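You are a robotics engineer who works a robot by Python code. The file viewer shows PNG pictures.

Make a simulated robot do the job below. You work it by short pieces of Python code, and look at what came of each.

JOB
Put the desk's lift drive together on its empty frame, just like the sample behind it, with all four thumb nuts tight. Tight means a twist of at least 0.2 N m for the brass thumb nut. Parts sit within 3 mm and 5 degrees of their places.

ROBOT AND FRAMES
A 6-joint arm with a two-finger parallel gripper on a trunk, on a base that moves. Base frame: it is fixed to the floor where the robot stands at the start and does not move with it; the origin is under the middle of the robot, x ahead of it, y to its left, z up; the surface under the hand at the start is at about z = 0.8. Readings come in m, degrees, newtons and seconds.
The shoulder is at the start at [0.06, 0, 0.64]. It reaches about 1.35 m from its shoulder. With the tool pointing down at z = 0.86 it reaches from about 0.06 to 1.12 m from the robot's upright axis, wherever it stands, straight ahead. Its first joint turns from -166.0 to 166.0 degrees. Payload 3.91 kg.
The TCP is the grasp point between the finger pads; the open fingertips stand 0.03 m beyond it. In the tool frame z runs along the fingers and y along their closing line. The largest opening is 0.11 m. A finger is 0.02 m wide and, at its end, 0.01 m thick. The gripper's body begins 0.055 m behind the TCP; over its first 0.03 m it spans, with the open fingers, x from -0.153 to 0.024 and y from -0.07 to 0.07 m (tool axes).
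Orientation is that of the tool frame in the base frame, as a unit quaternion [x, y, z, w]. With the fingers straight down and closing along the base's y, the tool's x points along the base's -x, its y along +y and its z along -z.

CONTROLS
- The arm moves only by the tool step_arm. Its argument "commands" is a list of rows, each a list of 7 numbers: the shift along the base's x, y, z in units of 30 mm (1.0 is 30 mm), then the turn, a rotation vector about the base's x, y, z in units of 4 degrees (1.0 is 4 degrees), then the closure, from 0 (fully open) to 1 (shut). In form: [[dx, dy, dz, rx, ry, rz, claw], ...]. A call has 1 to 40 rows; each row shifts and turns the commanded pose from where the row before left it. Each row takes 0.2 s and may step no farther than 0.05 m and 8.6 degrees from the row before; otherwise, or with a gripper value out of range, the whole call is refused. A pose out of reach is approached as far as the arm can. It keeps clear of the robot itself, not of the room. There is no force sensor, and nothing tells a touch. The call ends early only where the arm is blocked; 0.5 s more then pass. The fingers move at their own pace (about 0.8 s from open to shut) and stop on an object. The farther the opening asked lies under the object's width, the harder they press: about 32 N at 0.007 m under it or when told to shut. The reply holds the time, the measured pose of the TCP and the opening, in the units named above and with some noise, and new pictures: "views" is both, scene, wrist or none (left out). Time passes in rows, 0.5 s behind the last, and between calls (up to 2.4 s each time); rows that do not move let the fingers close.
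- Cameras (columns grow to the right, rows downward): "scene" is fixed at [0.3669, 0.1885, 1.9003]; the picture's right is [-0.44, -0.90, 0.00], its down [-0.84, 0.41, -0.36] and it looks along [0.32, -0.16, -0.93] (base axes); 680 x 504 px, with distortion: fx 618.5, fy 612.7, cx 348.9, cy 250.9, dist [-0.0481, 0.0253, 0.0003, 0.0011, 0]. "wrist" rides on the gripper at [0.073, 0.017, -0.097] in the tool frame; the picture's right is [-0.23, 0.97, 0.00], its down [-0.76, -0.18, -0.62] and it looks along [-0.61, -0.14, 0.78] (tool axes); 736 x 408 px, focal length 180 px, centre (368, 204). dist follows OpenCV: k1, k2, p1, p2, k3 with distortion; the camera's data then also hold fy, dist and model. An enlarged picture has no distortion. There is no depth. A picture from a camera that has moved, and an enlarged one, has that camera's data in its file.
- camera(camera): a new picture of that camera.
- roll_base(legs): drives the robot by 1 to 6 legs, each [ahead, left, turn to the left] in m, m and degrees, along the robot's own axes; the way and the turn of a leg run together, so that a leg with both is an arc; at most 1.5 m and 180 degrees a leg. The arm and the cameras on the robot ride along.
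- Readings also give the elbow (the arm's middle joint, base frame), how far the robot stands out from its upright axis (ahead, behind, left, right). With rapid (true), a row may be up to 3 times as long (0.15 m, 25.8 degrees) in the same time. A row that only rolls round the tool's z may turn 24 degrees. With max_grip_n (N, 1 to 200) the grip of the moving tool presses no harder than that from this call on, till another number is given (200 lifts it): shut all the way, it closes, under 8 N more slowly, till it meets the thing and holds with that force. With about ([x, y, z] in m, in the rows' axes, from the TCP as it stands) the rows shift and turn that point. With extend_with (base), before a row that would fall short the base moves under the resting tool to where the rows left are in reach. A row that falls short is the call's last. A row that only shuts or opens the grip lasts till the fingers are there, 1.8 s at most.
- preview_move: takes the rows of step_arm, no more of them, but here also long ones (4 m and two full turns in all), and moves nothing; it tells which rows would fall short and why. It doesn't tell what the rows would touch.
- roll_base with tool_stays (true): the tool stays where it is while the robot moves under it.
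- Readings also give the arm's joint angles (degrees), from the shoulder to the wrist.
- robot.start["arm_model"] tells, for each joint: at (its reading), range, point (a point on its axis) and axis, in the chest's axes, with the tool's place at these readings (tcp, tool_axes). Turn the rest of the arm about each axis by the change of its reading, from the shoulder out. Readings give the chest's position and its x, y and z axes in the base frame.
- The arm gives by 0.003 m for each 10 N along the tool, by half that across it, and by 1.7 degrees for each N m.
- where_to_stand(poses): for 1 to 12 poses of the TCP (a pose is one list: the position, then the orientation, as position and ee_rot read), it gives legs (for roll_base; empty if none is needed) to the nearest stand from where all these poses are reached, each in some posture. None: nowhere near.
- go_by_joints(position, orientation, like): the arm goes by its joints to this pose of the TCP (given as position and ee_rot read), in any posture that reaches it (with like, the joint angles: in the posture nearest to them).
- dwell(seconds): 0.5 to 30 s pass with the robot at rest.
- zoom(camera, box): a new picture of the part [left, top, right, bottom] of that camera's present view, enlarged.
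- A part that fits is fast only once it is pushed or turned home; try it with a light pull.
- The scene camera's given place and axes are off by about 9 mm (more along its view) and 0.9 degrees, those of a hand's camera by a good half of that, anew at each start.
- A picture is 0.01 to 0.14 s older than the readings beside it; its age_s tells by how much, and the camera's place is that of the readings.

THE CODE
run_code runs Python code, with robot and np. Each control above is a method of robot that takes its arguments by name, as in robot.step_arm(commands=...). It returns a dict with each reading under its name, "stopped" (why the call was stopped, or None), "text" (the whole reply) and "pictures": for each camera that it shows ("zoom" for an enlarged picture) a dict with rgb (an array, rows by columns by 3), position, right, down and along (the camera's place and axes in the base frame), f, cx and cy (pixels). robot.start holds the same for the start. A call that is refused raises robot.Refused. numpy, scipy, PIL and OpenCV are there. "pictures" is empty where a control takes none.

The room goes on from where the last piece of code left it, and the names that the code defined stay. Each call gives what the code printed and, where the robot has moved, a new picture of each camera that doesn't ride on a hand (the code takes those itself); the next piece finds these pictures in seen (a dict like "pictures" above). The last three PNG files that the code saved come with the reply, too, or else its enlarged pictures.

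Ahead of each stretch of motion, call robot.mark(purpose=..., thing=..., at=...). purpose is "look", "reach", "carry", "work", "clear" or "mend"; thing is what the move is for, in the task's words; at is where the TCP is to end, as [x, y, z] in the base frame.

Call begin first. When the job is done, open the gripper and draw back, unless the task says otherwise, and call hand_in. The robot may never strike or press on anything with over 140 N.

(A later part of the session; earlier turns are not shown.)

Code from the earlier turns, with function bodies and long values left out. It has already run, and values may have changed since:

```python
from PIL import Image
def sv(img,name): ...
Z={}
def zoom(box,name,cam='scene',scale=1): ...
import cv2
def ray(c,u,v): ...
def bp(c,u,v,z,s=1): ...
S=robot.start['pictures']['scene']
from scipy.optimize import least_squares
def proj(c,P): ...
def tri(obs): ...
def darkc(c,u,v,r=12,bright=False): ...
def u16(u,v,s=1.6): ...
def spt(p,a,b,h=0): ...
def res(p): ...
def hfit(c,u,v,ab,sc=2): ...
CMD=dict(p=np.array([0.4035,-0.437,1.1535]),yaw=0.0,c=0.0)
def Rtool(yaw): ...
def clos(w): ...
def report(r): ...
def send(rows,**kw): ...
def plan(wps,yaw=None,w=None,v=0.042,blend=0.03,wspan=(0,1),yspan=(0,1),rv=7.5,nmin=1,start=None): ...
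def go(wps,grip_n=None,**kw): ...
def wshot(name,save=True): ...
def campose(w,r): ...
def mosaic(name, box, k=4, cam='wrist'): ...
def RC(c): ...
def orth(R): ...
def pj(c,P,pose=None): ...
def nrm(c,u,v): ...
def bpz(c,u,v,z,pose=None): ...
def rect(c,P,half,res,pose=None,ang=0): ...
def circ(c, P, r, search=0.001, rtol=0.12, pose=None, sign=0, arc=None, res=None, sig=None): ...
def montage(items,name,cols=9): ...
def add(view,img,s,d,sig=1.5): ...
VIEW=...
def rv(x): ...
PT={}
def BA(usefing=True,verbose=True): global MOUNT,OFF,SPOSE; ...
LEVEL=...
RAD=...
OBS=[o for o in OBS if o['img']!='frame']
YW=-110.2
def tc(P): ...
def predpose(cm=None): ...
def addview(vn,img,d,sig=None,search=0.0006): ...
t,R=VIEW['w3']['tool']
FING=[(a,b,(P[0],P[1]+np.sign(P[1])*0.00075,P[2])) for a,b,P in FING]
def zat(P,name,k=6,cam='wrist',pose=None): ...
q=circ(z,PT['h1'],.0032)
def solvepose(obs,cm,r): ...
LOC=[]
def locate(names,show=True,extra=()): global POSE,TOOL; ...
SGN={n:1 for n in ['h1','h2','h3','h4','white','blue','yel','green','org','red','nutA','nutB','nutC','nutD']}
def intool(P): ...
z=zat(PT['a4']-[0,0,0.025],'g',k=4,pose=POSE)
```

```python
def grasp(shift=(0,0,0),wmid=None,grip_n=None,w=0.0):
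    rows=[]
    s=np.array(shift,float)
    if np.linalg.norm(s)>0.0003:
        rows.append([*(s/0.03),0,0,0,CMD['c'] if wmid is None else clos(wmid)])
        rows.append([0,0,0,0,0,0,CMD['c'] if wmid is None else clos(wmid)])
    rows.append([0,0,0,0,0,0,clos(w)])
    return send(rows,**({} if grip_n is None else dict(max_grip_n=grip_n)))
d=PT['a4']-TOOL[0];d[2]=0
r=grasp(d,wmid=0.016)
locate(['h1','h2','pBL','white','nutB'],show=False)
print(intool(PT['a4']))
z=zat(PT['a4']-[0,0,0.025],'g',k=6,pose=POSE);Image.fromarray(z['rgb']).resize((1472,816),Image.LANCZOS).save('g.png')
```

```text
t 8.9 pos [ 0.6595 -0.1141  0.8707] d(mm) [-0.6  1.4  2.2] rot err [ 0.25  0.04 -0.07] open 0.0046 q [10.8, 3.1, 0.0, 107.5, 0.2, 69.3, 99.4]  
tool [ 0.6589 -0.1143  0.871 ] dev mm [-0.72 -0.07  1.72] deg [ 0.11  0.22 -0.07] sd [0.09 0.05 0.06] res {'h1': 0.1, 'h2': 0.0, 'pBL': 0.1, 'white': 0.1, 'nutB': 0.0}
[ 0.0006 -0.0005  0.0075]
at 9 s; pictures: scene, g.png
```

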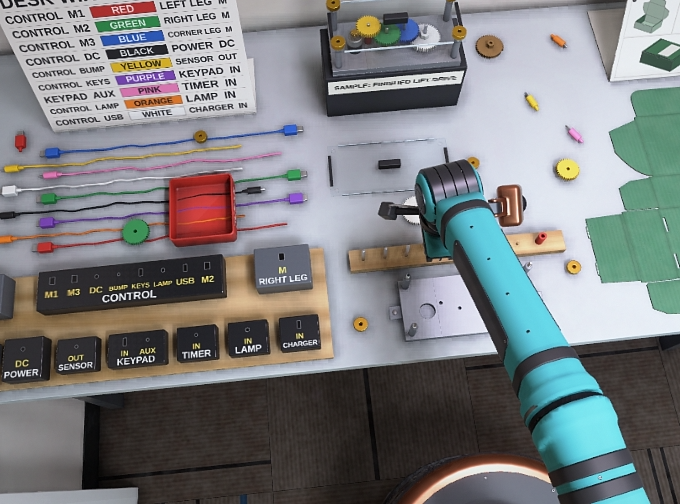

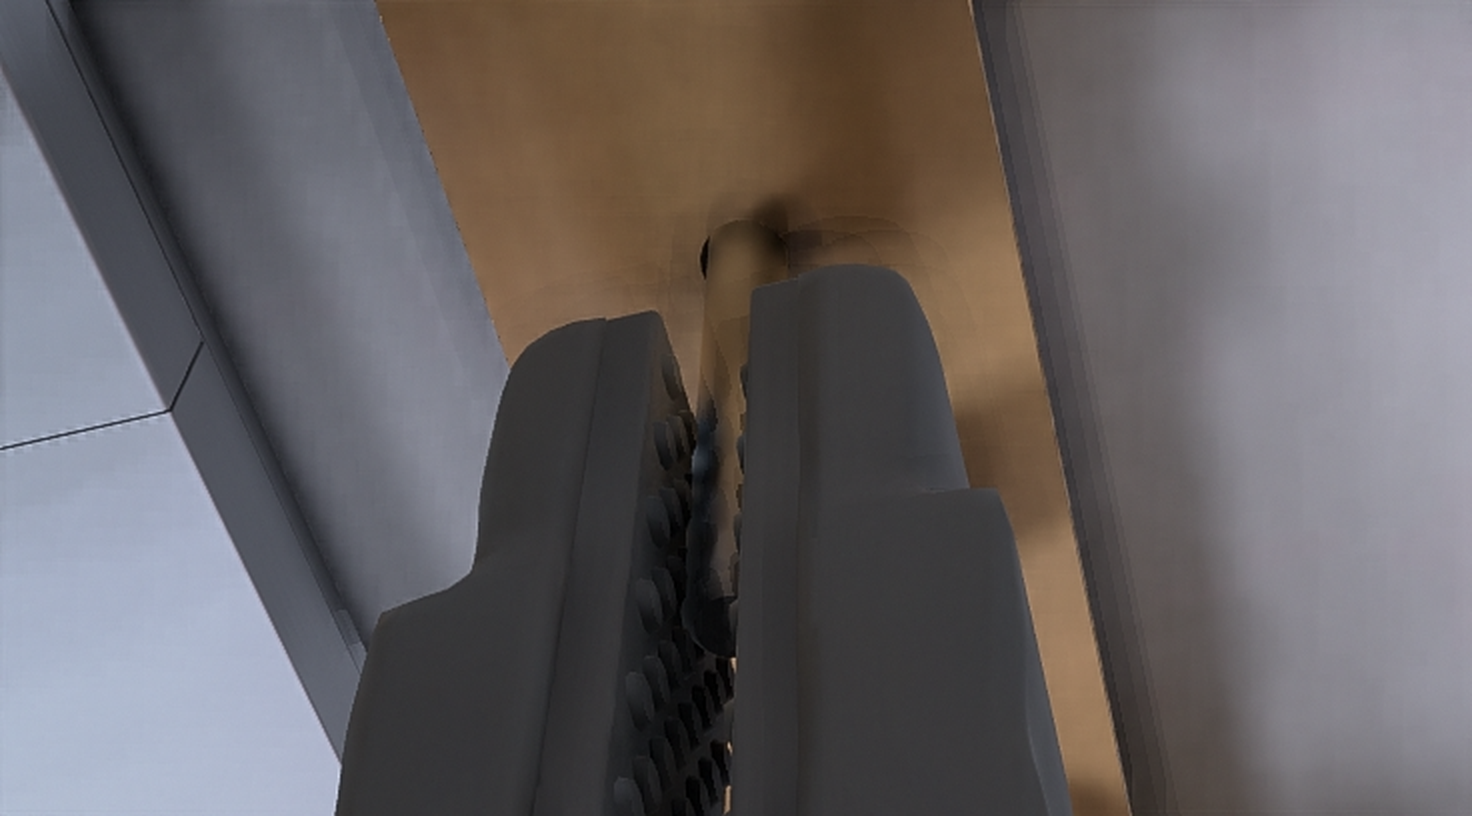

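```python
h=PT['h4'];p=CMD['p'].copy()
robot.mark(purpose='carry',thing='first axle',at=[h[0],h[1],0.869])
rows=plan([p+[0,0,0.022]],v=0.012)
st=dict(p=p+[0,0,0.022],yaw=CMD['yaw'],c=CMD['c'])
rows+=plan([p+[0,0,0.042],tc([h[0],h[1],0.912]),tc([h[0],h[1],0.892])],start=st,blend=0.02)
r=send(rows)
w=wshot('v5')
locate(['h1','h2','h3','h4','pFL','pBL','org','a3'])
z=zat(h,'g',k=6,pose=POSE);Image.fromarray(z['rgb']).resize((1472,816),Image.LANCZOS).save('g.png')
```

```text
t 11.3 pos [ 0.514  -0.1814  0.8935] d(mm) [-0.8  2.6  2.3] rot err [-0.04  0.25 -0.  ] open 0.0046 q [21.8, -8.9, 0.0, 117.6, 0.0, 71.3, 88.5]  
h1 out of view
pFL out of view
pBL out of view
org out of view
a3 out of view
tool [ 0.5136 -0.1821  0.8935] dev mm [-0.68  0.64  1.47] deg [-0.03  0.02 -0.03] sd [0.24 0.23 0.24] res {'h2': 0.1, 'h3': 0.2, 'h4': 0.2}
at 11 s; pictures: scene, v5.png, mont.png, g.png
```

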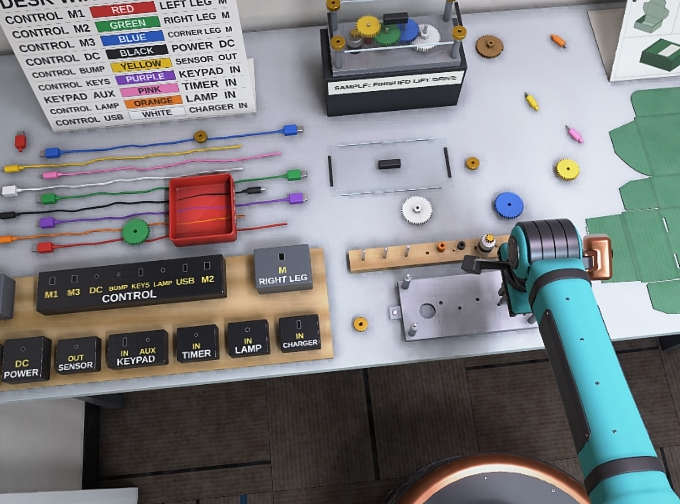

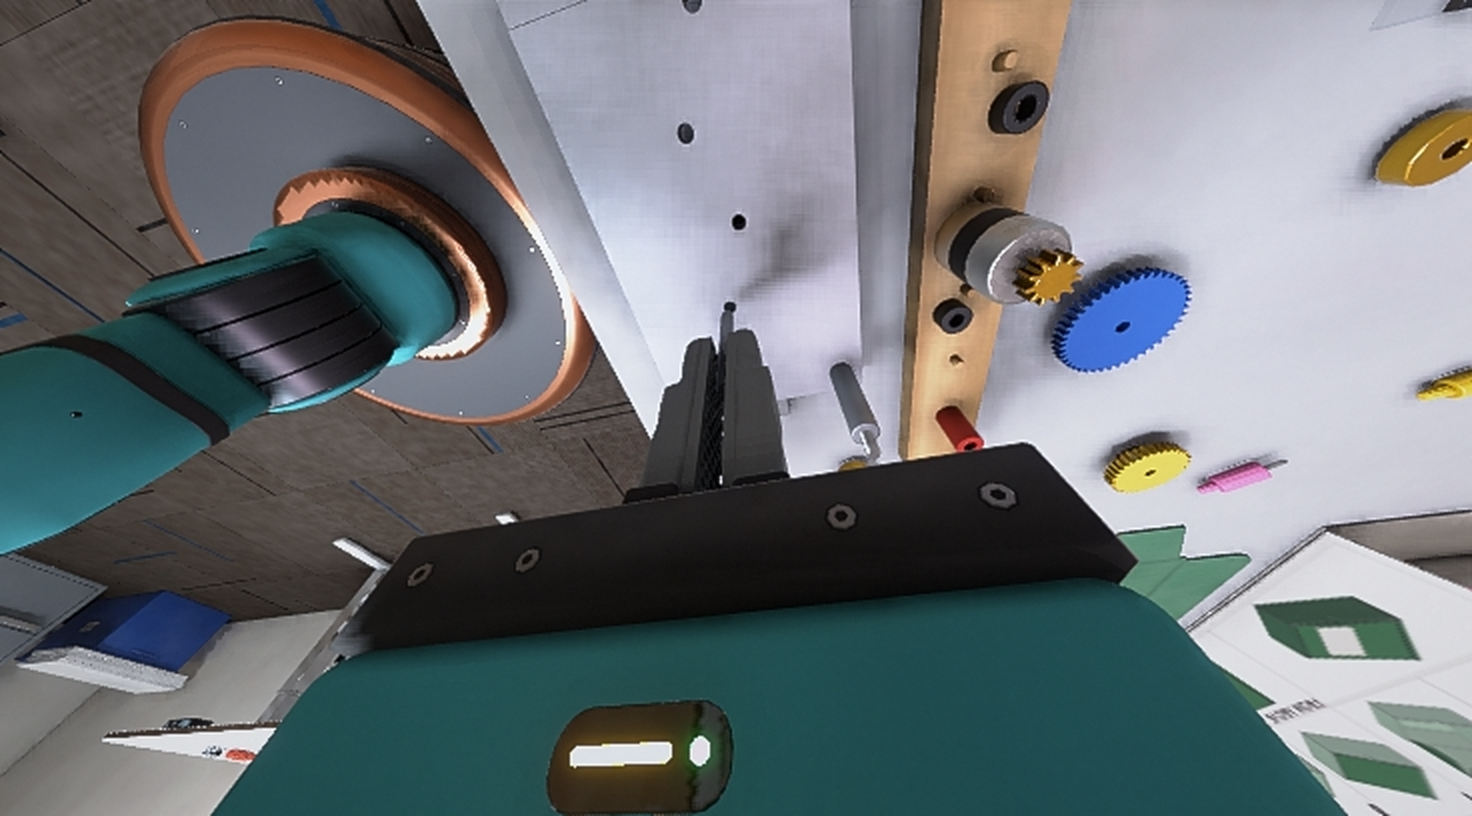

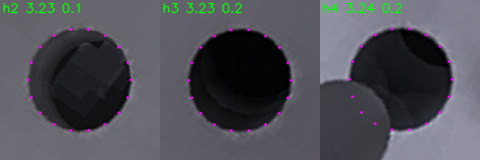

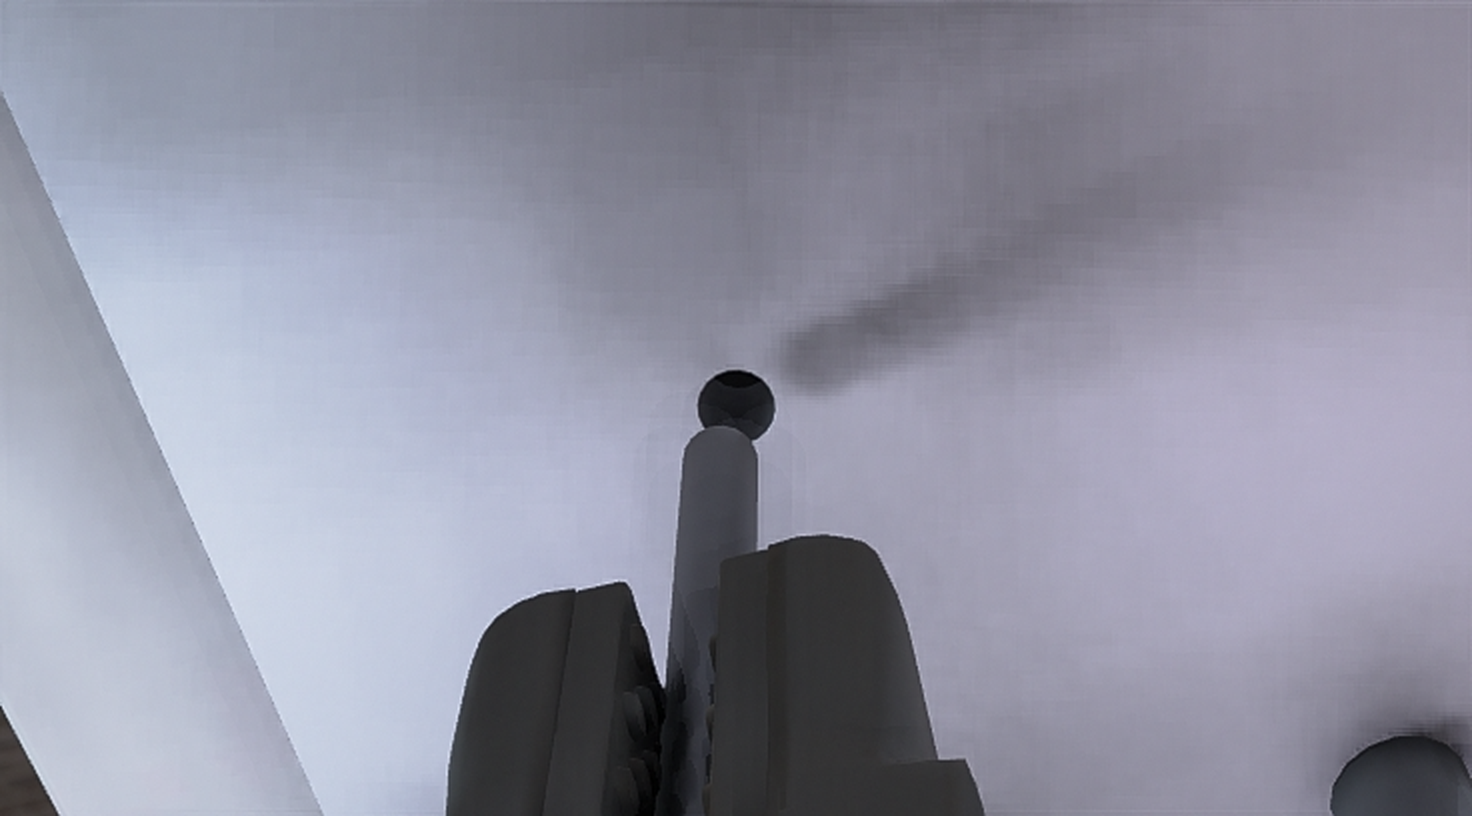

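```python
locate(['h2','h3','h4','blue','yel','nutB'],show=False)
g=Z['g'];g['pose']=POSE
def tipfit(g,zt,guess=(0,0)):
    P=TOOL[0]+TOOL[1]@np.array([guess[0],guess[1],zt])
    dv=POSE[0]-P;a=np.degrees(np.arctan2(dv[1],dv[0]))
    return circ(g,P,0.003,search=0.0012,rtol=0.01,pose=POSE,arc=(a-80,a+80))
its=[]
for L in (0.057,0.059,0.061):
    q=tipfit(g,0.0075+L);print(L,intool(q['P']),(q['P']-PT['h4'])*1000);its.append((str(L),q['vis']))
montage(its,'mont.png')
z=zat(PT['h4']+[0,0,0.02],'s',k=12,cam='scene');Image.fromarray(z['rgb']).resize((1020,760),Image.LANCZOS).save('s.png')
print(z['f'],z['rgb'].shape)
```

```text
tool [ 0.514  -0.182   0.8936] dev mm [-0.34  0.74  1.57] deg [-0.09  0.27 -0.04] sd [0.08 0.07 0.19] res {'h2': 0.1, 'h3': 0.1, 'h4': 0.0, 'blue': 0.2, 'yel': 0.6, 'nutB': 0.3}
0.057 [0.0015 0.0003 0.0645] [ 0.1293  1.9713 14.5626]
0.059 [0.0007 0.     0.0665] [-0.3867  1.29   12.5626]
0.061 [-0.0001 -0.0002  0.0685] [-0.9286  0.587  10.5627]
7354.1 (507, 680, 3)
at 11 s; pictures: mont.png, s.png
```

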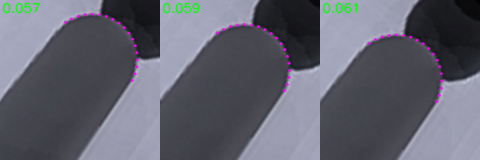

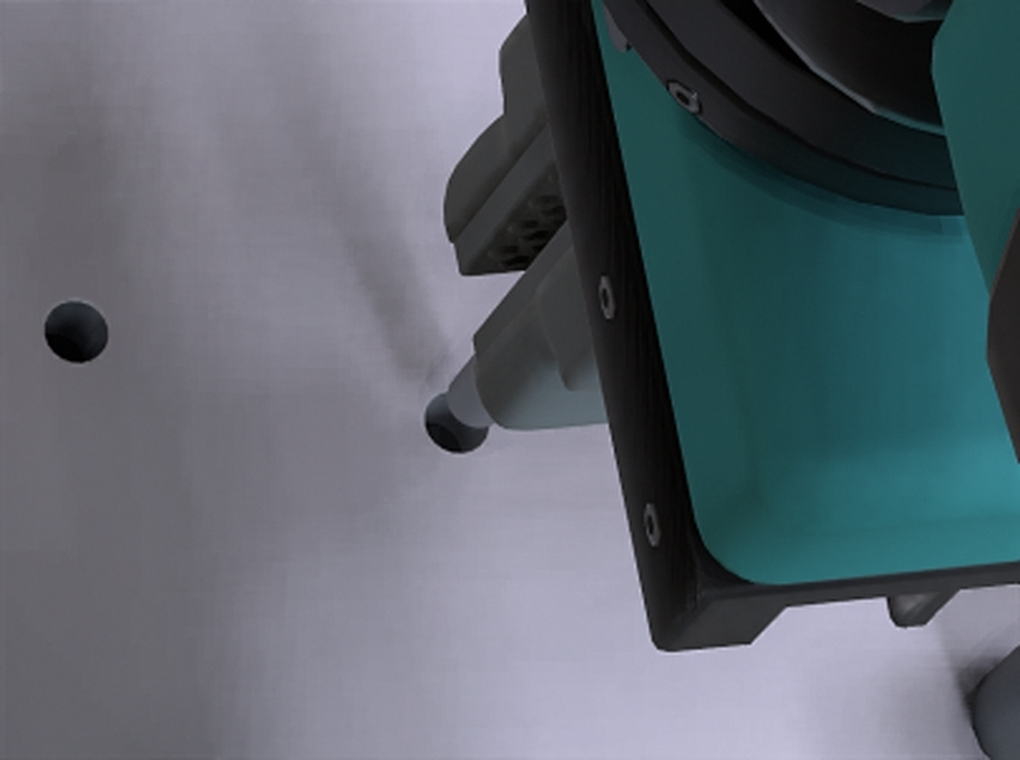

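```python
q=tipfit(g,0.0665);tipT=intool(q['P'])
z=Z['s'];dv=SPOSE[0]-q['P'];a=np.degrees(np.arctan2(dv[1],dv[0]))
qs=circ(z,q['P'],0.003,search=0.0008,rtol=0.01,arc=(a-80,a+60));qh=circ(z,PT['h3'],.0032,sign=1)
print('scene tip diff',(qs['P']-q['P'])*1000,'h3',(qh['P']-PT['h3'])*1000)
d=PT['h4']+[0,0,0.0035]-q['P'];print(d)
r=go([CMD['p']+d],v=0.006)
def axcheck(hn,names,zt):
    locate(names,show=False)
    g=zat(PT[hn],'g',k=6,pose=POSE);Image.fromarray(g['rgb'][104:304,268:468]).resize((600,600),Image.LANCZOS).save('g.png')
    q=tipfit(g,zt,guess=tipT[:2]);print('tip in tool',intool(q['P'])*1000,'tip - hole',(q['P']-PT[hn])*1000);return q
q=axcheck('h4',['h2','h3','blue','yel','nutB'],0.0665)
```

```text
scene tip diff [-0.0674  0.0061  0.    ] h3 [0.0671 0.     0.    ]
[ 0.0004 -0.0013 -0.0091]
t 12.2 pos [ 0.5148 -0.1824  0.8847] d(mm) [-0.4  2.9  2.6] rot err [ 0.06  0.32 -0.  ] open 0.0046 q [21.9, -8.5, 0.0, 118.3, 0.0, 70.3, 88.3]  
nutB out of view
tool [ 0.5148 -0.1839  0.8846] dev mm [0.08 0.14 1.69] deg [-0.01  0.08 -0.04] sd [0.19 0.08 0.33] res {'h2': 0.1, 'h3': 0.2, 'blue': 0.4, 'yel': 0.3}
tip in tool [ 0.7187  0.0251 66.5   ] tip - hole [ 0.6446 -0.4993  3.6209]
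at 12 s; pictures: scene, g.png
```

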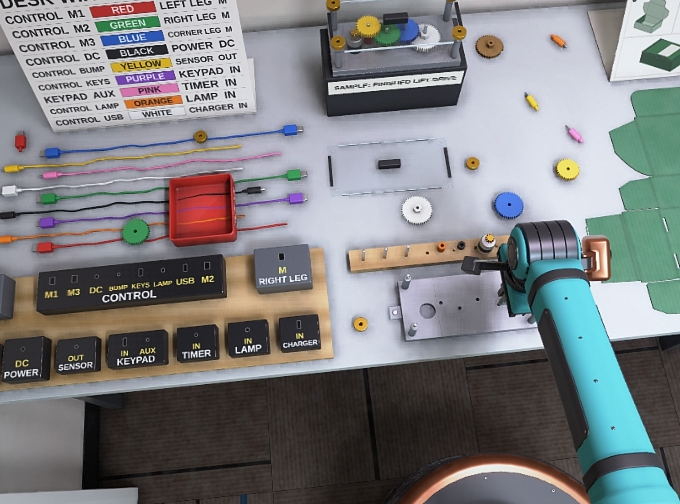

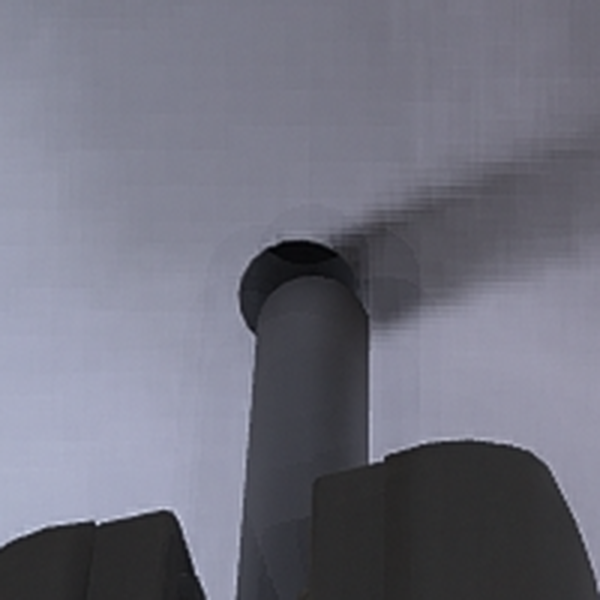

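```python
robot.mark(purpose='work',thing='first axle',at=[h[0],h[1],0.869])
def steps(ds,**kw): return send([[*(np.array(d[:3])/30.),0,0,(d[3]/4 if len(d)>3 else 0),CMD['c']] for d in ds],**kw)
r=steps([(-0.55,0.45,-0.8),(0,0,-1.5),(0,0,-2.5),(0,0,-4),(0,0,-4),(0,0,-2.5)])
locate(['h2','h3','blue','yel','red'],show=True)
g=zat(PT['h4'],'g',k=6,pose=POSE);Image.fromarray(g['rgb']).resize((1472,816),Image.LANCZOS).save('g.png')
print('axle top above plate if no slip',TOOL[0][2]-0.0075-PT['h4'][2])
```

```text
t 13.6 pos [ 0.5146 -0.1834  0.8709] d(mm) [-0.   1.4  4.1] rot err [-0.04  0.25 -0.  ] open 0.0046 q [21.8, -8.2, 0.0, 119.5, -0.1, 68.7, 88.4]  
tool [ 0.5137 -0.1828  0.8699] dev mm [-0.43  0.73  2.31] deg [-0.15 -0.28 -0.03] sd [0.07 0.08 0.18] res {'h2': 0.4, 'h3': 1.8, 'blue': 0.2, 'yel': 0.7, 'red': 0.9}
axle top above plate if no slip 0.0479407307090165
at 14 s; pictures: scene, mont.png, g.png
```

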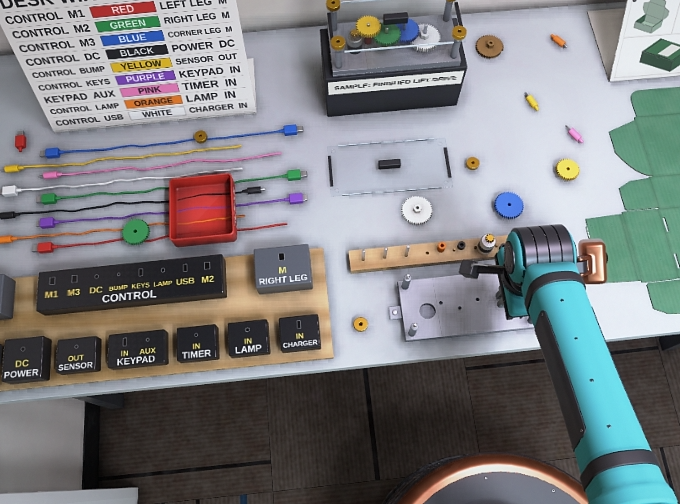

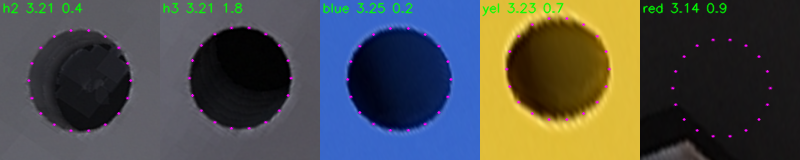

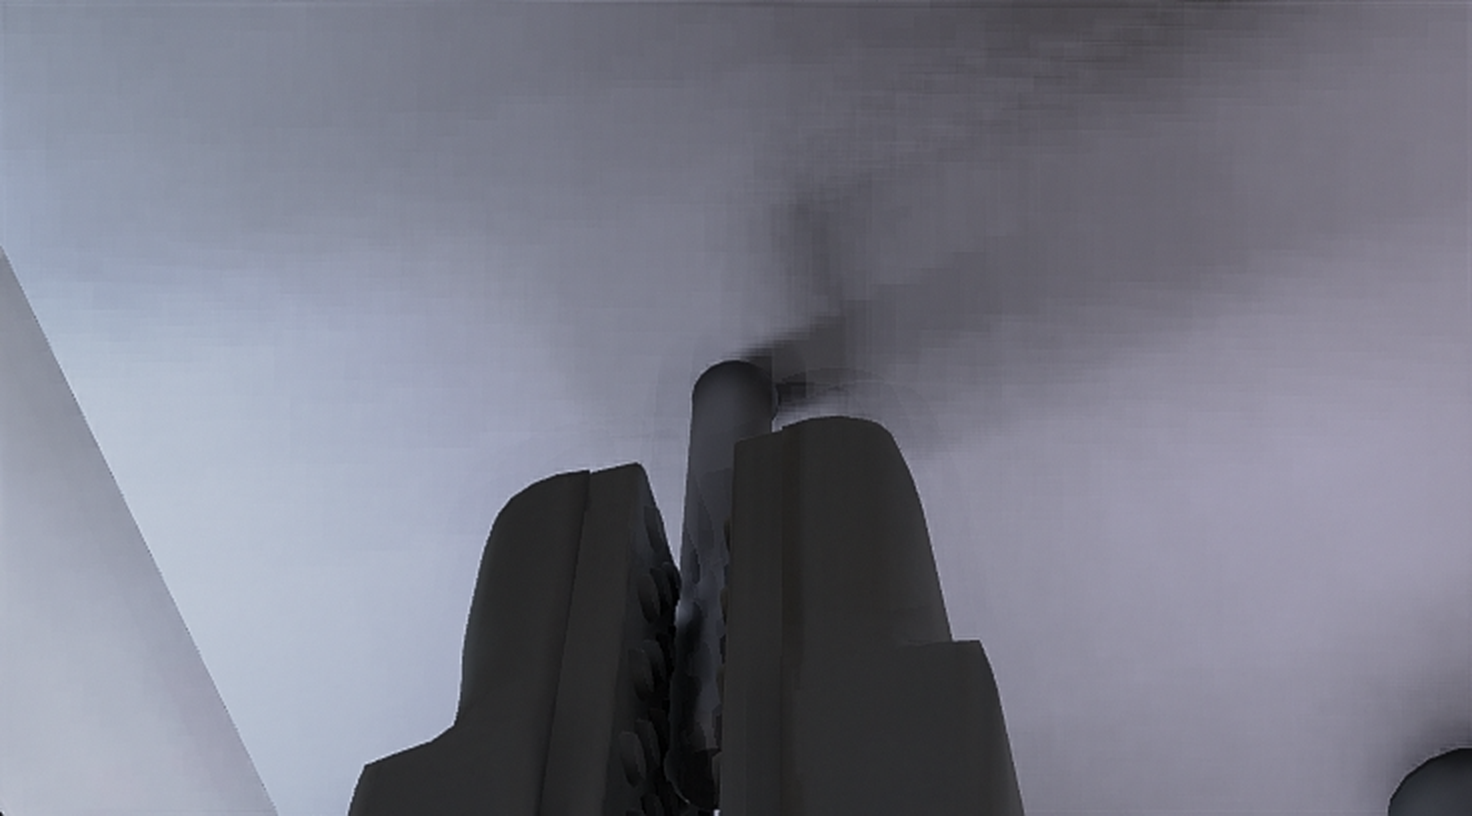

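```python
HELD=None   # (radius, z_top, z_bottom) in tool axes, for the occlusion test
def visible(P,pose,rad=0.004):
    Rt=pose[1]@MOUNT[1].T;tt=pose[0]-Rt@MOUNT[0]
    q=Rt.T@(P-tt);c=MOUNT[0];w=CMD['r']['opening']/2
    s=np.linspace(0.1,0.98,150)[:,None];X=c+(q-c)*s;m=rad*s[:,0]+0.001
    x,y,z=X[:,0],np.abs(X[:,1]),X[:,2]
    hit=(z<-0.055+m)&(x<0.024+m)&(y<0.07+m)
    hit|=(z<0.03+m)&(np.abs(x)<0.0105+m)&(y>w-m)&(y<w+np.where(z>0.015,0.0115,0.018)+m)
    if HELD is not None: hit|=(np.hypot(x,y)<HELD[0]+m)&(z>HELD[1]-m)&(z<HELD[2]+m)
    return not hit.any()
AVAIL=['h1','h2','h3','pFL','pFR','pBL','pBR','white','blue','yel','green','nutA','nutB','nutC','nutD','org','red']
def locate(names=None,show=False,maxn=8):
    global POSE,TOOL
    pose=predpose();d=np.array(CMD['r']['position'])-CMD['p']-OFF;pose=(pose[0]+0.6*d,pose[1])
    zs={};names=sorted(names or AVAIL,key=lambda n:np.linalg.norm(PT[n]-TOOL_guess()))
    for n in names:
        if (PT[n]-pose[0])@pose[1][:,2]<0.03: continue
        u,v=pj(Z['v3'],PT[n],pose)[0]
        if not(14<u<722 and 14<v<394) or not visible(PT[n],pose): continue
        dv=pose[0]-PT[n]
        if dv[2]/np.linalg.norm(dv)<0.45: continue
        for m_,z in zs.items():
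            uu,vv=pj(z,PT[n],pose)[0]
            if 70<uu<666 and 70<vv<338: zs[n]=z;break
        else: zs[n]=zat(PT[n],'t',pose=pose)
        if len(zs)>=maxn:break
    for it,sr in enumerate([0.003,0.0006]):
        obs=[];qs=[]
        for n,z in zs.items():
            q=circ(z,PT[n],RAD[n],search=sr,rtol=0.03 if it==0 else 0.08,pose=pose,sign=SGN.get(n,0));qs.append(q)
            obs.append((z,PT[n],q['uv'],2.0 if it==0 else (0.5 if SGN.get(n) else 1.0)))
        pose,tool,x,e,sd=solvepose(obs,CMD,CMD['r'])
    POSE,TOOL=pose,tool
    LOC.append(dict(cmd=dict(p=CMD['p'].copy(),yaw=CMD['yaw']),tool=tool,pose=pose,r=CMD['r'],obs=[(n,o[0],o[2],k) for n,o,k in zip(zs,obs,e)]))
    print('tool',tool[0],'dev mm',(x[:3]*1000).round(2),'deg',np.degrees(x[3:]).round(2),'sd',(sd[:3]*1000).round(2),'res',dict(zip(zs,np.round(e,1).tolist())))
    if show: montage([(f"{n} {q['r']*1000:.2f} {k:.1f}",q['vis']) for n,q,k in zip(zs,qs,e)],'mont.png',cols=10)
    return tool
def TOOL_guess(): return CMD['p']+OFF
def pic(P,name='g',k=6,cam='wrist',s=1.5):
    z=zat(np.array(P),name,k=k,cam=cam,pose=POSE if cam=='wrist' else None)
    im=Image.fromarray(z['rgb']);im.resize((int(im.width*s),int(im.height*s)),Image.LANCZOS).save(name+'.png');return z
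r=steps([(0,0,-2)])
locate()
robot.mark(purpose='clear',thing='first axle',at=[h[0],h[1],0.915])
r=send([[0,0,0,0,0,0,clos(0.022)]])
a=PT['a3'];p=CMD['p'].copy()
robot.mark(purpose='reach',thing='second axle',at=[a[0],a[1],0.871])
BIAS=np.array([-0.0005,0.0004,0.002])
def tc(P): return np.array(P,float)-OFF-BIAS
r=go([[p[0],p[1],0.922],tc([a[0],a[1],0.925]),tc([a[0],a[1],0.871])],blend=0.02,v=0.04)
locate(show=True);print(intool(a)*1000)
pic(a-[0,0,.025],k=4)
pic(PT['h4']+[0,0,.02],'s',k=6,cam='scene',s=1)
```

```text
t 14.1 pos [ 0.5145 -0.1834  0.8709] d(mm) [-0.1  1.4  6.1] rot err [-0.04  0.25 -0.  ] open 0.0046 q [21.8, -8.2, 0.0, 119.5, -0.1, 68.7, 88.4]  
tool [ 0.514  -0.183   0.8704] dev mm [-0.12  0.57  4.72] deg [-0.02 -0.02 -0.02] sd [0.15 0.13 0.29] res {'h3': 0.1, 'h2': 0.1, 'blue': 0.0}
t 14.7 pos [ 0.515  -0.1823  0.8672] d(mm) [0.4 2.5 2.4] rot err [-0.04  0.25 -0.  ] open 0.0215 q [21.8, -8.1, 0.0, 119.9, -0.1, 68.2, 88.4]  
t 17.3 pos [ 0.6735 -0.0744  0.87  ] d(mm) [0.1 3.2 1.8] rot err [-0.04  0.25 -0.  ] open 0.0215 q [6.9, 3.9, 0.0, 106.7, 0.0, 69.3, 103.3]  
tool [ 0.6736 -0.0759  0.8705] dev mm [0.63 0.47 1.53] deg [-0.1   0.27 -0.04] sd [0.1  0.09 0.07] res {'pBL': 0.4, 'white': 0.2, 'h1': 0.3, 'nutD': 0.2}
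[-0.4296 -1.0116  6.969 ]
at 17 s; pictures: scene, mont.png, g.png, s.png
```

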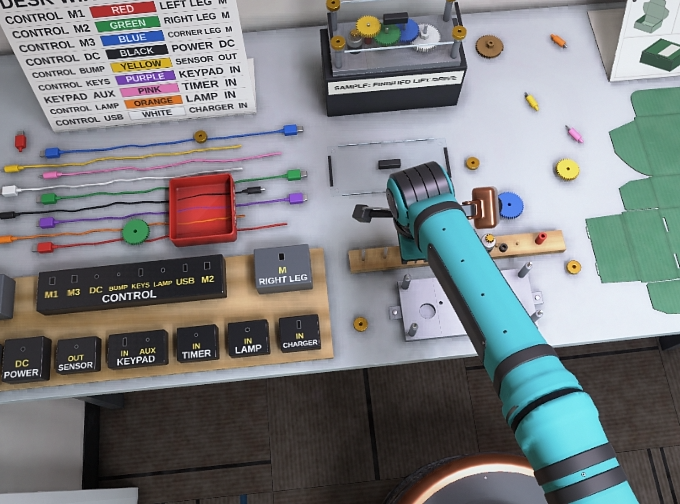

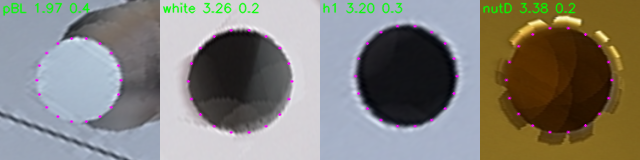

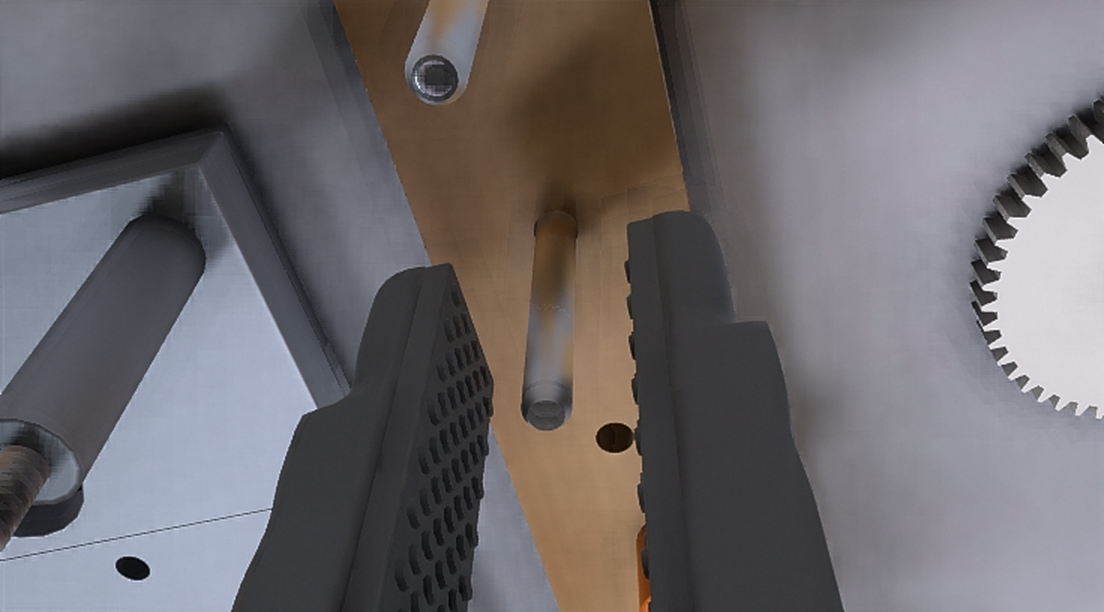

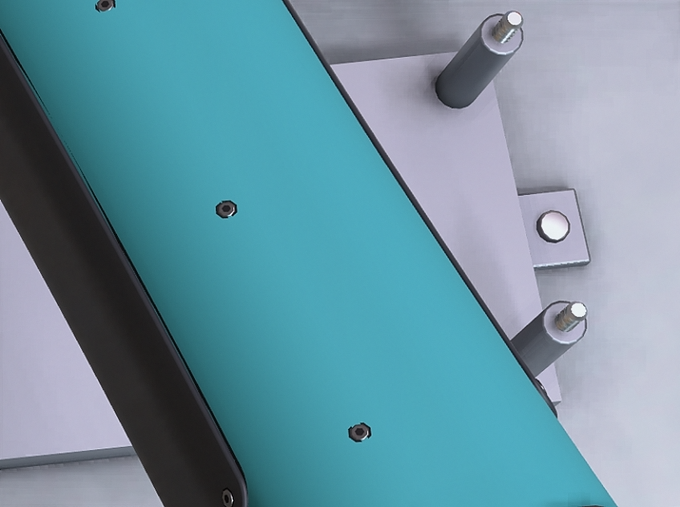

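```python
def axle_take(an,hn,thing):
    global tipT,ZT,HELD
    a=PT[an];h=PT[hn]
    d=a-TOOL[0];d[2]=0;d=TOOL[1][:,1]*(d@TOOL[1][:,1])*0.8;d[2]=0
    r=grasp(d if np.linalg.norm(d)>0.0004 else np.zeros(3),wmid=0.015)
    if not 0.0035<r['opening']<0.006: print('bad grip');return
    locate();t=intool(a);print('top in tool',t*1000);ZT=t[2]+0.059;tipT=np.array([t[0],0,ZT]);HELD=(0.003,t[2],ZT)
    robot.mark(purpose='carry',thing=thing,at=[h[0],h[1],h[2]+0.048+t[2]])
    p=CMD['p'].copy();e=tc(h+[0,0,0.0055]-Rtool(YW)@tipT)
    rows=plan([p+[0,0,0.02]],v=0.012)
    st=dict(p=p+[0,0,0.02],yaw=CMD['yaw'],c=CMD['c'])
    zc=p[2]+CARRY
    rows+=plan([[p[0],p[1],zc],[e[0],e[1],zc],e],start=st,blend=0.02)
    r=send(rows)
    return axcheck(hn,None,ZT)
CARRY=0.045
q=axle_take('a3','h3','second axle')
```

```text
t 18.4 pos [ 0.6718 -0.0738  0.8704] d(mm) [-0.8  3.6  2.2] rot err [ 0.06  0.32 -0.  ] open 0.0047 q [7.0, 3.8, 0.0, 106.9, 0.0, 69.3, 103.2]  
tool [ 0.6721 -0.0755  0.8699] dev mm [-0.08  0.61  0.95] deg [-0.06  0.32 -0.04] sd [0.08 0.09 0.07] res {'pBL': 0.5, 'white': 0.2, 'h1': 0.2, 'h2': 0.2, 'nutD': 0.2}
top in tool [-0.3208  0.5425  6.3777]
t 20.6 pos [ 0.5403 -0.1513  0.8856] d(mm) [-0.3  2.9  3.1] rot err [-0.01  0.41 -0.  ] open 0.0047 q [17.4, -7.2, 0.0, 117.0, -0.1, 70.3, 92.8]  
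tool [ 0.5409 -0.1515  0.8863] dev mm [0.82 1.4  2.94] deg [ 0.21  0.42 -0.01] sd [0.09 0.1  0.13] res {'h2': 1.0, 'h1': 0.2, 'org': 1.0, 'blue': 0.4, 'nutB': 0.5}
tip in tool [ 0.9115  0.5912 65.3738] tip - hole [1.8147 2.1895 6.4434]
at 21 s; pictures: scene, g.png
```

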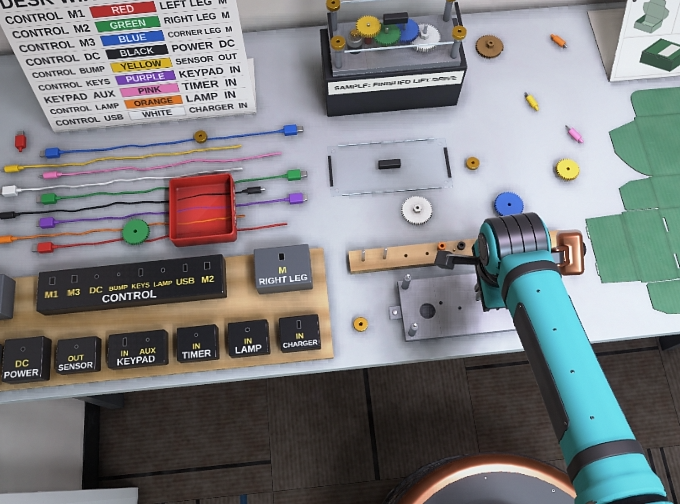

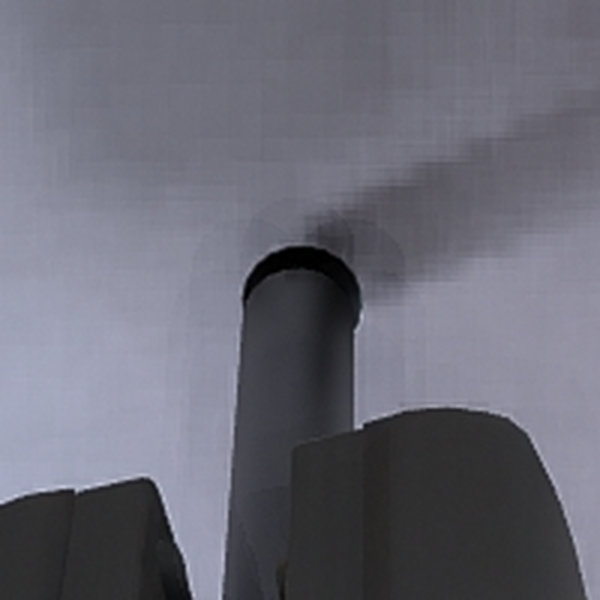

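```python
def addloc(i,maxe=1.6):
    l=LOC[i];vn=f'L{i}';VIEW[vn]=dict(cmd=l['cmd'],cam=l['obs'][0][1],r=l['r'])
    for j,o in enumerate(l['obs']):
        n,c,uv=o[:3]
        if len(o)>3 and o[3]>maxe: continue
        k=f'{vn}_{j}';Z[k]=c;OBS.append(dict(view=vn,img=k,pt=n,uv=uv,sig=0.3 if SGN.get(n) else 0.7))
for i,l in enumerate(LOC): print(i,l['r']['time_s'],[o[0] for o in l['obs']])
for i in [0,3,7,9]: addloc(i)
import inspect
LEVEL+=[('nutC','nutA'),('blue','yel'),('blue','green')]
BA(True,True)
def tip2(hn,zt):
    q=axcheck(hn,None,zt)
    z=zat(PT[hn]+[0,0,0.01],'s',k=12,cam='scene');dv=SPOSE[0]-q['P'];a=np.degrees(np.arctan2(dv[1],dv[0]))
    qs=circ(z,q['P'],0.003,search=0.0012,rtol=0.01,arc=(a-80,a+60))
    print('scene tip diff',(qs['P']-q['P'])*1000)
    montage([('w',q['vis']),('s',qs['vis'])],'mont.png');return q
q=tip2('h3',ZT)
```

```text
0 8.0 ['h1', 'h2', 'pBL', 'white', 'nutB', 'a2', 'a3']
1 8.9 ['h1', 'h2', 'pBL', 'white', 'nutB']
2 11.3 ['h2', 'h3', 'h4']
3 11.3 ['h2', 'h3', 'h4', 'blue', 'yel', 'nutB']
4 12.2 ['h2', 'h3', 'blue', 'yel']
5 13.6 ['h2', 'h3', 'blue', 'yel', 'red']
6 14.1 ['h3', 'h2', 'blue']
7 17.3 ['pBL', 'white', 'h1', 'nutD']
8 18.4 ['pBL', 'white', 'h1', 'h2', 'nutD']
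9 20.6 ['h2', 'h1', 'org', 'blue', 'nutB']
rms px 0.41606219007492257 worst [('wa', 'pFL', array([0.6, 2.6])), ('wa', 'pFR', array([2.3, 1.2])), ('wa', 'pBL', array([-0.2,  2.4])), ('wa', 'pBR', array([1.5, 1.8])), ('m3', 'cFL', array([-1.5,  0.3]))]
scene [-1.5909  3.1308 -3.1411] [0.3867 0.6454 0.2136]
mount [-3.0346  4.0648  2.4647] [0.1086 0.0314 0.5265] off [-0.6218  1.8187  1.8997]
w0 [ 0.5738 -1.3536 -0.9267] [ 0.0779  0.0339 -0.0073]
w1 [-0.1163 -0.5185 -1.8628] [ 0.065  -0.1569 -0.0282]
w2 [-0.6378  0.1164 -1.8896] [0.1419 0.0424 0.1069]
w3 [0.1054 0.1494 1.9115] [-0.0057 -0.1206 -0.064 ]
L0 [-0.9634  0.3451  1.1416] [ 0.022  -0.0112 -0.0463]
L3 [-0.5184  0.1713  0.0354] [-0.029   0.0638 -0.0189]
L7 [0.7045 0.183  0.2639] [-0.0734  0.1326  0.0036]
L9 [0.6965 0.9827 1.4134] [0.234  0.2212 0.0016]
fing [array([0.6, 1.1]), array([0.1, 0.6]), array([1.5, 0.9]), array([1.8, 1.1]), array([ 0.8, -0.2]), array([ 0.7, -5.1]), array([-0.9,  0.5])]
a1 [ 0.7    -0.0003  0.8633]
a2 [ 0.6862 -0.038   0.8633]
a3 [ 0.6724 -0.0756  0.8633]
a4 [ 0.6585 -0.1132  0.8633]
bk1 [ 0.6424 -0.1761  0.8255]
bk2 [ 0.6045 -0.2452  0.8232]
blue [ 0.6776 -0.304   0.8152]
cBL [ 0.6342 -0.0388  0.8142]
cFL [ 0.5297 -0.0006  0.8141]
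cFR [ 0.4469 -0.2258  0.8142]
green [0.9424 0.3628 0.8152]
h1 [ 0.5631 -0.0895  0.8142]
h2 [ 0.5395 -0.1156  0.8142]
h3 [ 0.5394 -0.1527  0.8142]
h4 [ 0.5142 -0.1825  0.8142]
nutA [1.0863 0.1746 0.8113]
nutB [ 0.7897 -0.2892  0.8114]
nutC [ 0.515  -0.348   0.8114]
nutD [0.5925 0.0581 0.8113]
org [ 0.6547 -0.1399  0.8352]
pBL [ 0.6194 -0.0457  0.8804]
pBR [ 0.545  -0.2492  0.8804]
pFL [ 0.5366 -0.0154  0.8804]
pFR [ 0.4621 -0.2187  0.8803]
pin [ 0.6194 -0.2122  0.8726]
red [ 0.5872 -0.313   0.8445]
white [ 0.7492 -0.1416  0.816 ]
yel [ 0.6937 -0.45    0.8152]
tool [ 0.5407 -0.1514  0.8859] dev mm [0.71 0.99 1.42] deg [0.23 0.23 0.  ] sd [0.06 0.07 0.11] res {'h2': 0.3, 'h1': 0.1, 'org': 0.2, 'blue': 0.1, 'nutB': 0.2}
tip in tool [ 0.9405  0.5136 65.378 ] tip - hole [1.8329 2.2402 6.3063]
scene tip diff [-1.6437 -0.7708  0.    ]
at 21 s; pictures: g.png, mont.png
```

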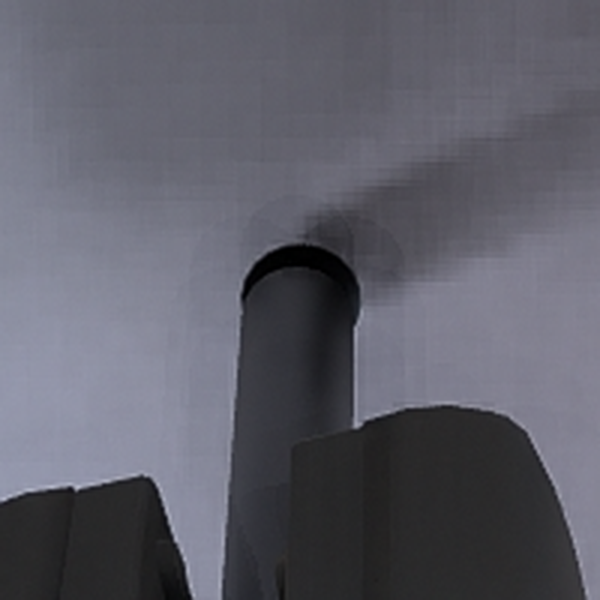

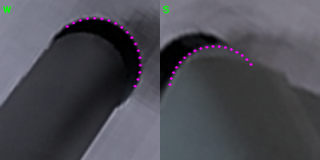

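```python
BIAS=np.array([0,0.0003,0.0008])
def tipfit(g,zt,guess=(0,0),sign=-1):
    P=TOOL[0]+TOOL[1]@np.array([guess[0],guess[1],zt])
    dv=POSE[0]-P;a=np.degrees(np.arctan2(dv[1],dv[0]))
    return circ(g,P,0.003,search=0.0007,rtol=0.01,pose=POSE,arc=(a-75,a+75),sign=sign)
def axcheck(hn,names,zt):
    locate(names,show=False)
    g=zat(PT[hn],'g',k=6,pose=POSE)
    q=tipfit(g,zt,guess=tipT[:2]);print('tip in tool',intool(q['P'])*1000,'expected',tipT*1000,'tip - hole',(q['P']-PT[hn])*1000)
    sv(np.hstack([cv2.resize(g['rgb'][124:284,288:448],(400,400),interpolation=cv2.INTER_CUBIC),cv2.resize(q['vis'],(400,400),interpolation=cv2.INTER_CUBIC)]),'g.png');return q
q=axcheck('h3',None,ZT)
```

```text
tool [ 0.5407 -0.1514  0.8859] dev mm [0.71 0.99 1.42] deg [0.23 0.23 0.  ] sd [0.06 0.07 0.11] res {'h2': 0.3, 'h1': 0.1, 'org': 0.2, 'blue': 0.1, 'nutB': 0.2}
tip in tool [-0.166   0.0285 65.3779] expected [-0.3208  0.     65.3777] tip - hole [0.9952 1.3693 6.3071]
at 21 s; pictures: g.png
```

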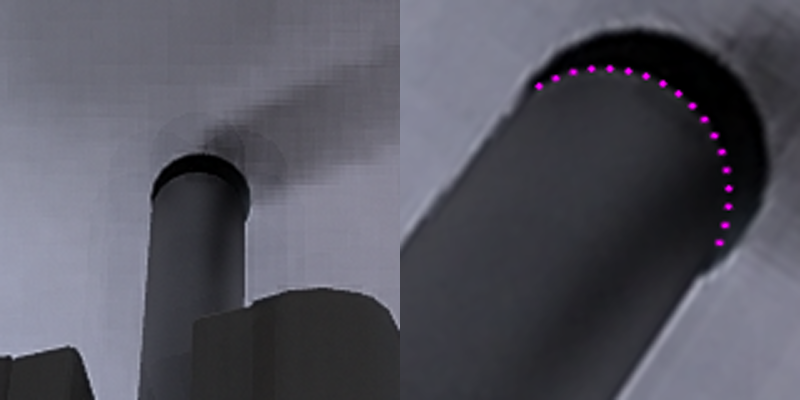

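```python
DEV0=np.array([0.2,0.5])
def corr(err,k=0.5):
    # err in mm (xy); part of the arm's present deviation dies away by itself
    dev=(TOOL[0]-CMD['p']-OFF)[:2]*1000
    return -np.array(err[:2])+k*(dev-DEV0)
def axle_in(hn,q,thing):
    h=PT[hn];e=(q['P']-h)*1000;c=corr(e);D=e[2]+11+2.0
    robot.mark(purpose='work',thing=thing,at=[h[0],h[1],h[2]+ZT-0.011])
    ds=[(c[0],c[1],-(e[2]-3.5)*0.6),(0,0,-(e[2]-3.5)*0.4-0.5),(0,0,-1.5),(0,0,-2.5)];rest=D+sum(d[2] for d in ds)
    ds+=[(0,0,-rest*f) for f in (0.38,0.38,0.24)]
    steps(ds);locate()
    top=TOOL[0][2]-(ZT-0.059)-h[2];print('axle top above plate',top*1000, 'lateral',(TOOL[0]+TOOL[1]@tipT-h)[:2]*1000)
    pic(h+[0,0,0.02],k=6,s=1);return top
AVAIL.remove('h3')
top=axle_in('h3',q,'second axle')
```

```text
t 22.2 pos [ 0.5404 -0.1522  0.8715] d(mm) [0.5 3.1 8.3] rot err [ 0.29 -0.22 -0.  ] open 0.0047 q [17.7, -6.9, 0.0, 118.3, 0.3, 68.5, 92.4]  
tool [ 0.5393 -0.1526  0.87  ] dev mm [0.06 0.88 4.9 ] deg [ 0.4  -0.19 -0.05] sd [0.08 0.09 0.15] res {'h2': 0.4, 'h1': 0.0, 'org': 0.3, 'nutB': 0.2}
axle top above plate 49.47942425558472 lateral [0.0086 0.1924]
at 22 s; pictures: scene, g.png
```

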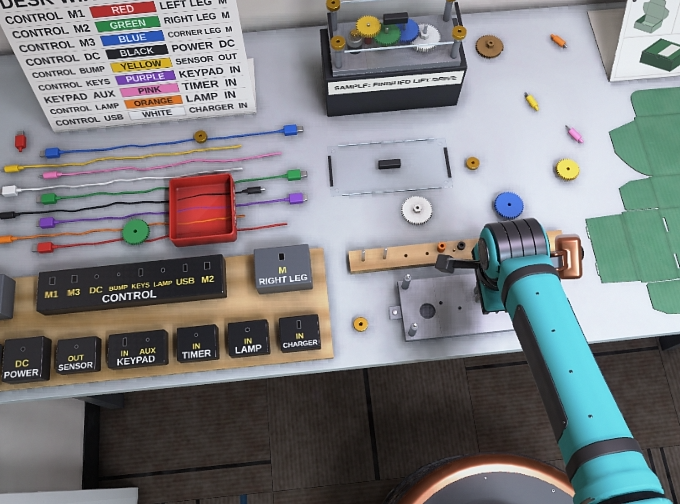

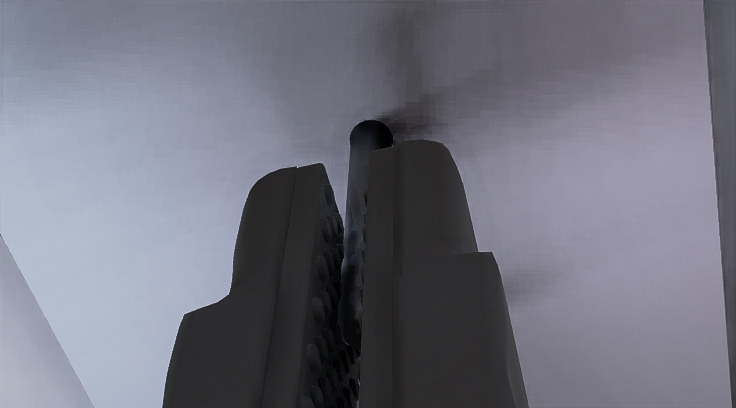

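```python
def leave(thing,w):
    global HELD
    robot.mark(purpose='clear',thing=thing,at=list(CMD['p']+OFF+[0,0,0.04]))
    HELD=None
    return send([[0,0,0,0,0,0,clos(w)]])
def axle_reach(an,thing):
    a=PT[an];p=CMD['p'].copy()
    robot.mark(purpose='reach',thing=thing,at=[a[0],a[1],0.8715])
    go([[p[0],p[1],0.922],tc([a[0],a[1],0.926]),tc([a[0],a[1],0.8715])],blend=0.02,v=0.04,w=0.022)
    locate();print('top in tool',intool(a)*1000)
    pic(a-[0,0,.025],k=4,s=1)
leave('second axle',0.022)
locate()
def axtop(hn,cam='wrist'):
    P=PT[hn]+[0,0,0.048];z=zat(P,'t',k=6 if cam=='wrist' else 12,cam=cam,pose=POSE if cam=='wrist' else None)
    q=circ(z,P,0.002,search=0.0008,rtol=0.1);return z,q
z,q=axtop('h3');print((q['P']-PT['h3'])*1000);montage([('h3',q['vis'])],'mont.png')
axle_reach('a2','third axle')
```

```text
t 23.1 pos [ 0.5411 -0.1537  0.866 ] d(mm) [1.2 1.6 2.8] rot err [-0.1   0.35 -0.  ] open 0.0213 q [17.6, -6.6, 0.0, 118.5, -0.2, 68.2, 92.7]  
tool [ 0.5398 -0.154   0.8647] dev mm [ 0.61 -0.49 -0.45] deg [ 0.12  0.13 -0.07] sd [0.06 0.06 0.13] res {'h2': 0.3, 'h1': 0.2, 'org': 0.1, 'nutB': 0.0}
[-0.8304  0.668  48.    ]
t 25.5 pos [ 0.6872 -0.0359  0.8709] d(mm) [0.3 4.2 2.1] rot err [-0.13  0.19 -0.  ] open 0.0213 q [3.3, 4.7, 0.0, 105.9, -0.1, 69.3, 106.9]  
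tool [ 0.6861 -0.0377  0.8707] dev mm [-0.16  0.55  0.04] deg [-0.01 -0.01 -0.04] sd [0.32 0.37 0.09] res {'white': 0.0, 'nutD': 0.0}
top in tool [-0.1794  0.2307  7.4112]
at 26 s; pictures: scene, mont.png, g.png
```

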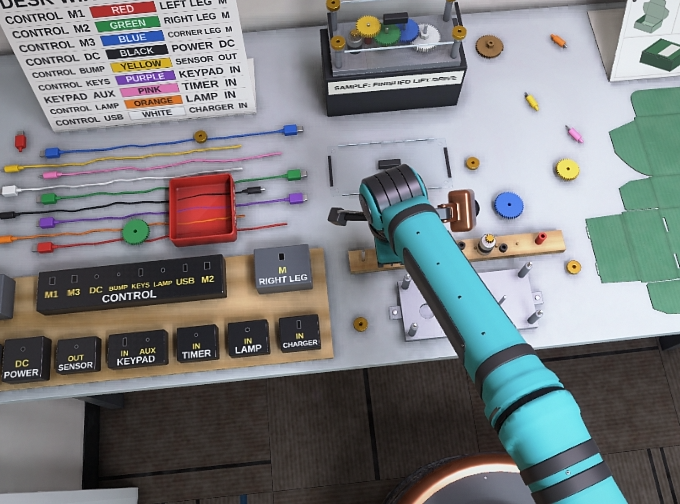

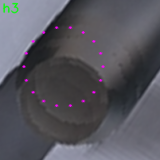

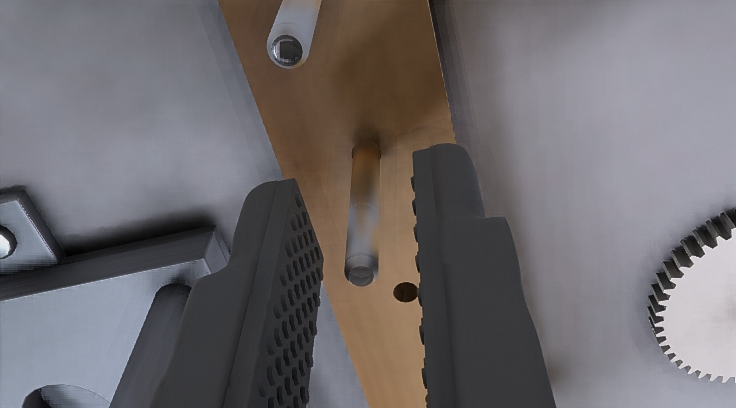

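```python
its=[]
for hn in ['h4','h3']:
    z=zat(PT[hn]+[0,0,0.03],'s',k=8,cam='scene')
    q=circ(z,PT[hn]+[0,0,0.049],0.002,search=0.0012,rtol=0.1);print(hn,(q['P']-PT[hn])*1000);its.append((hn,q['vis']))
montage(its,'mont.png')
pic(PT['h4']+[0,0.02,0.03],'s',k=8,cam='scene',s=1.5)
```

```text
h4 [-0.4443  0.3543 49.    ]
h3 [ 0.2201 -0.0333 49.    ]
at 26 s; pictures: mont.png, s.png
```

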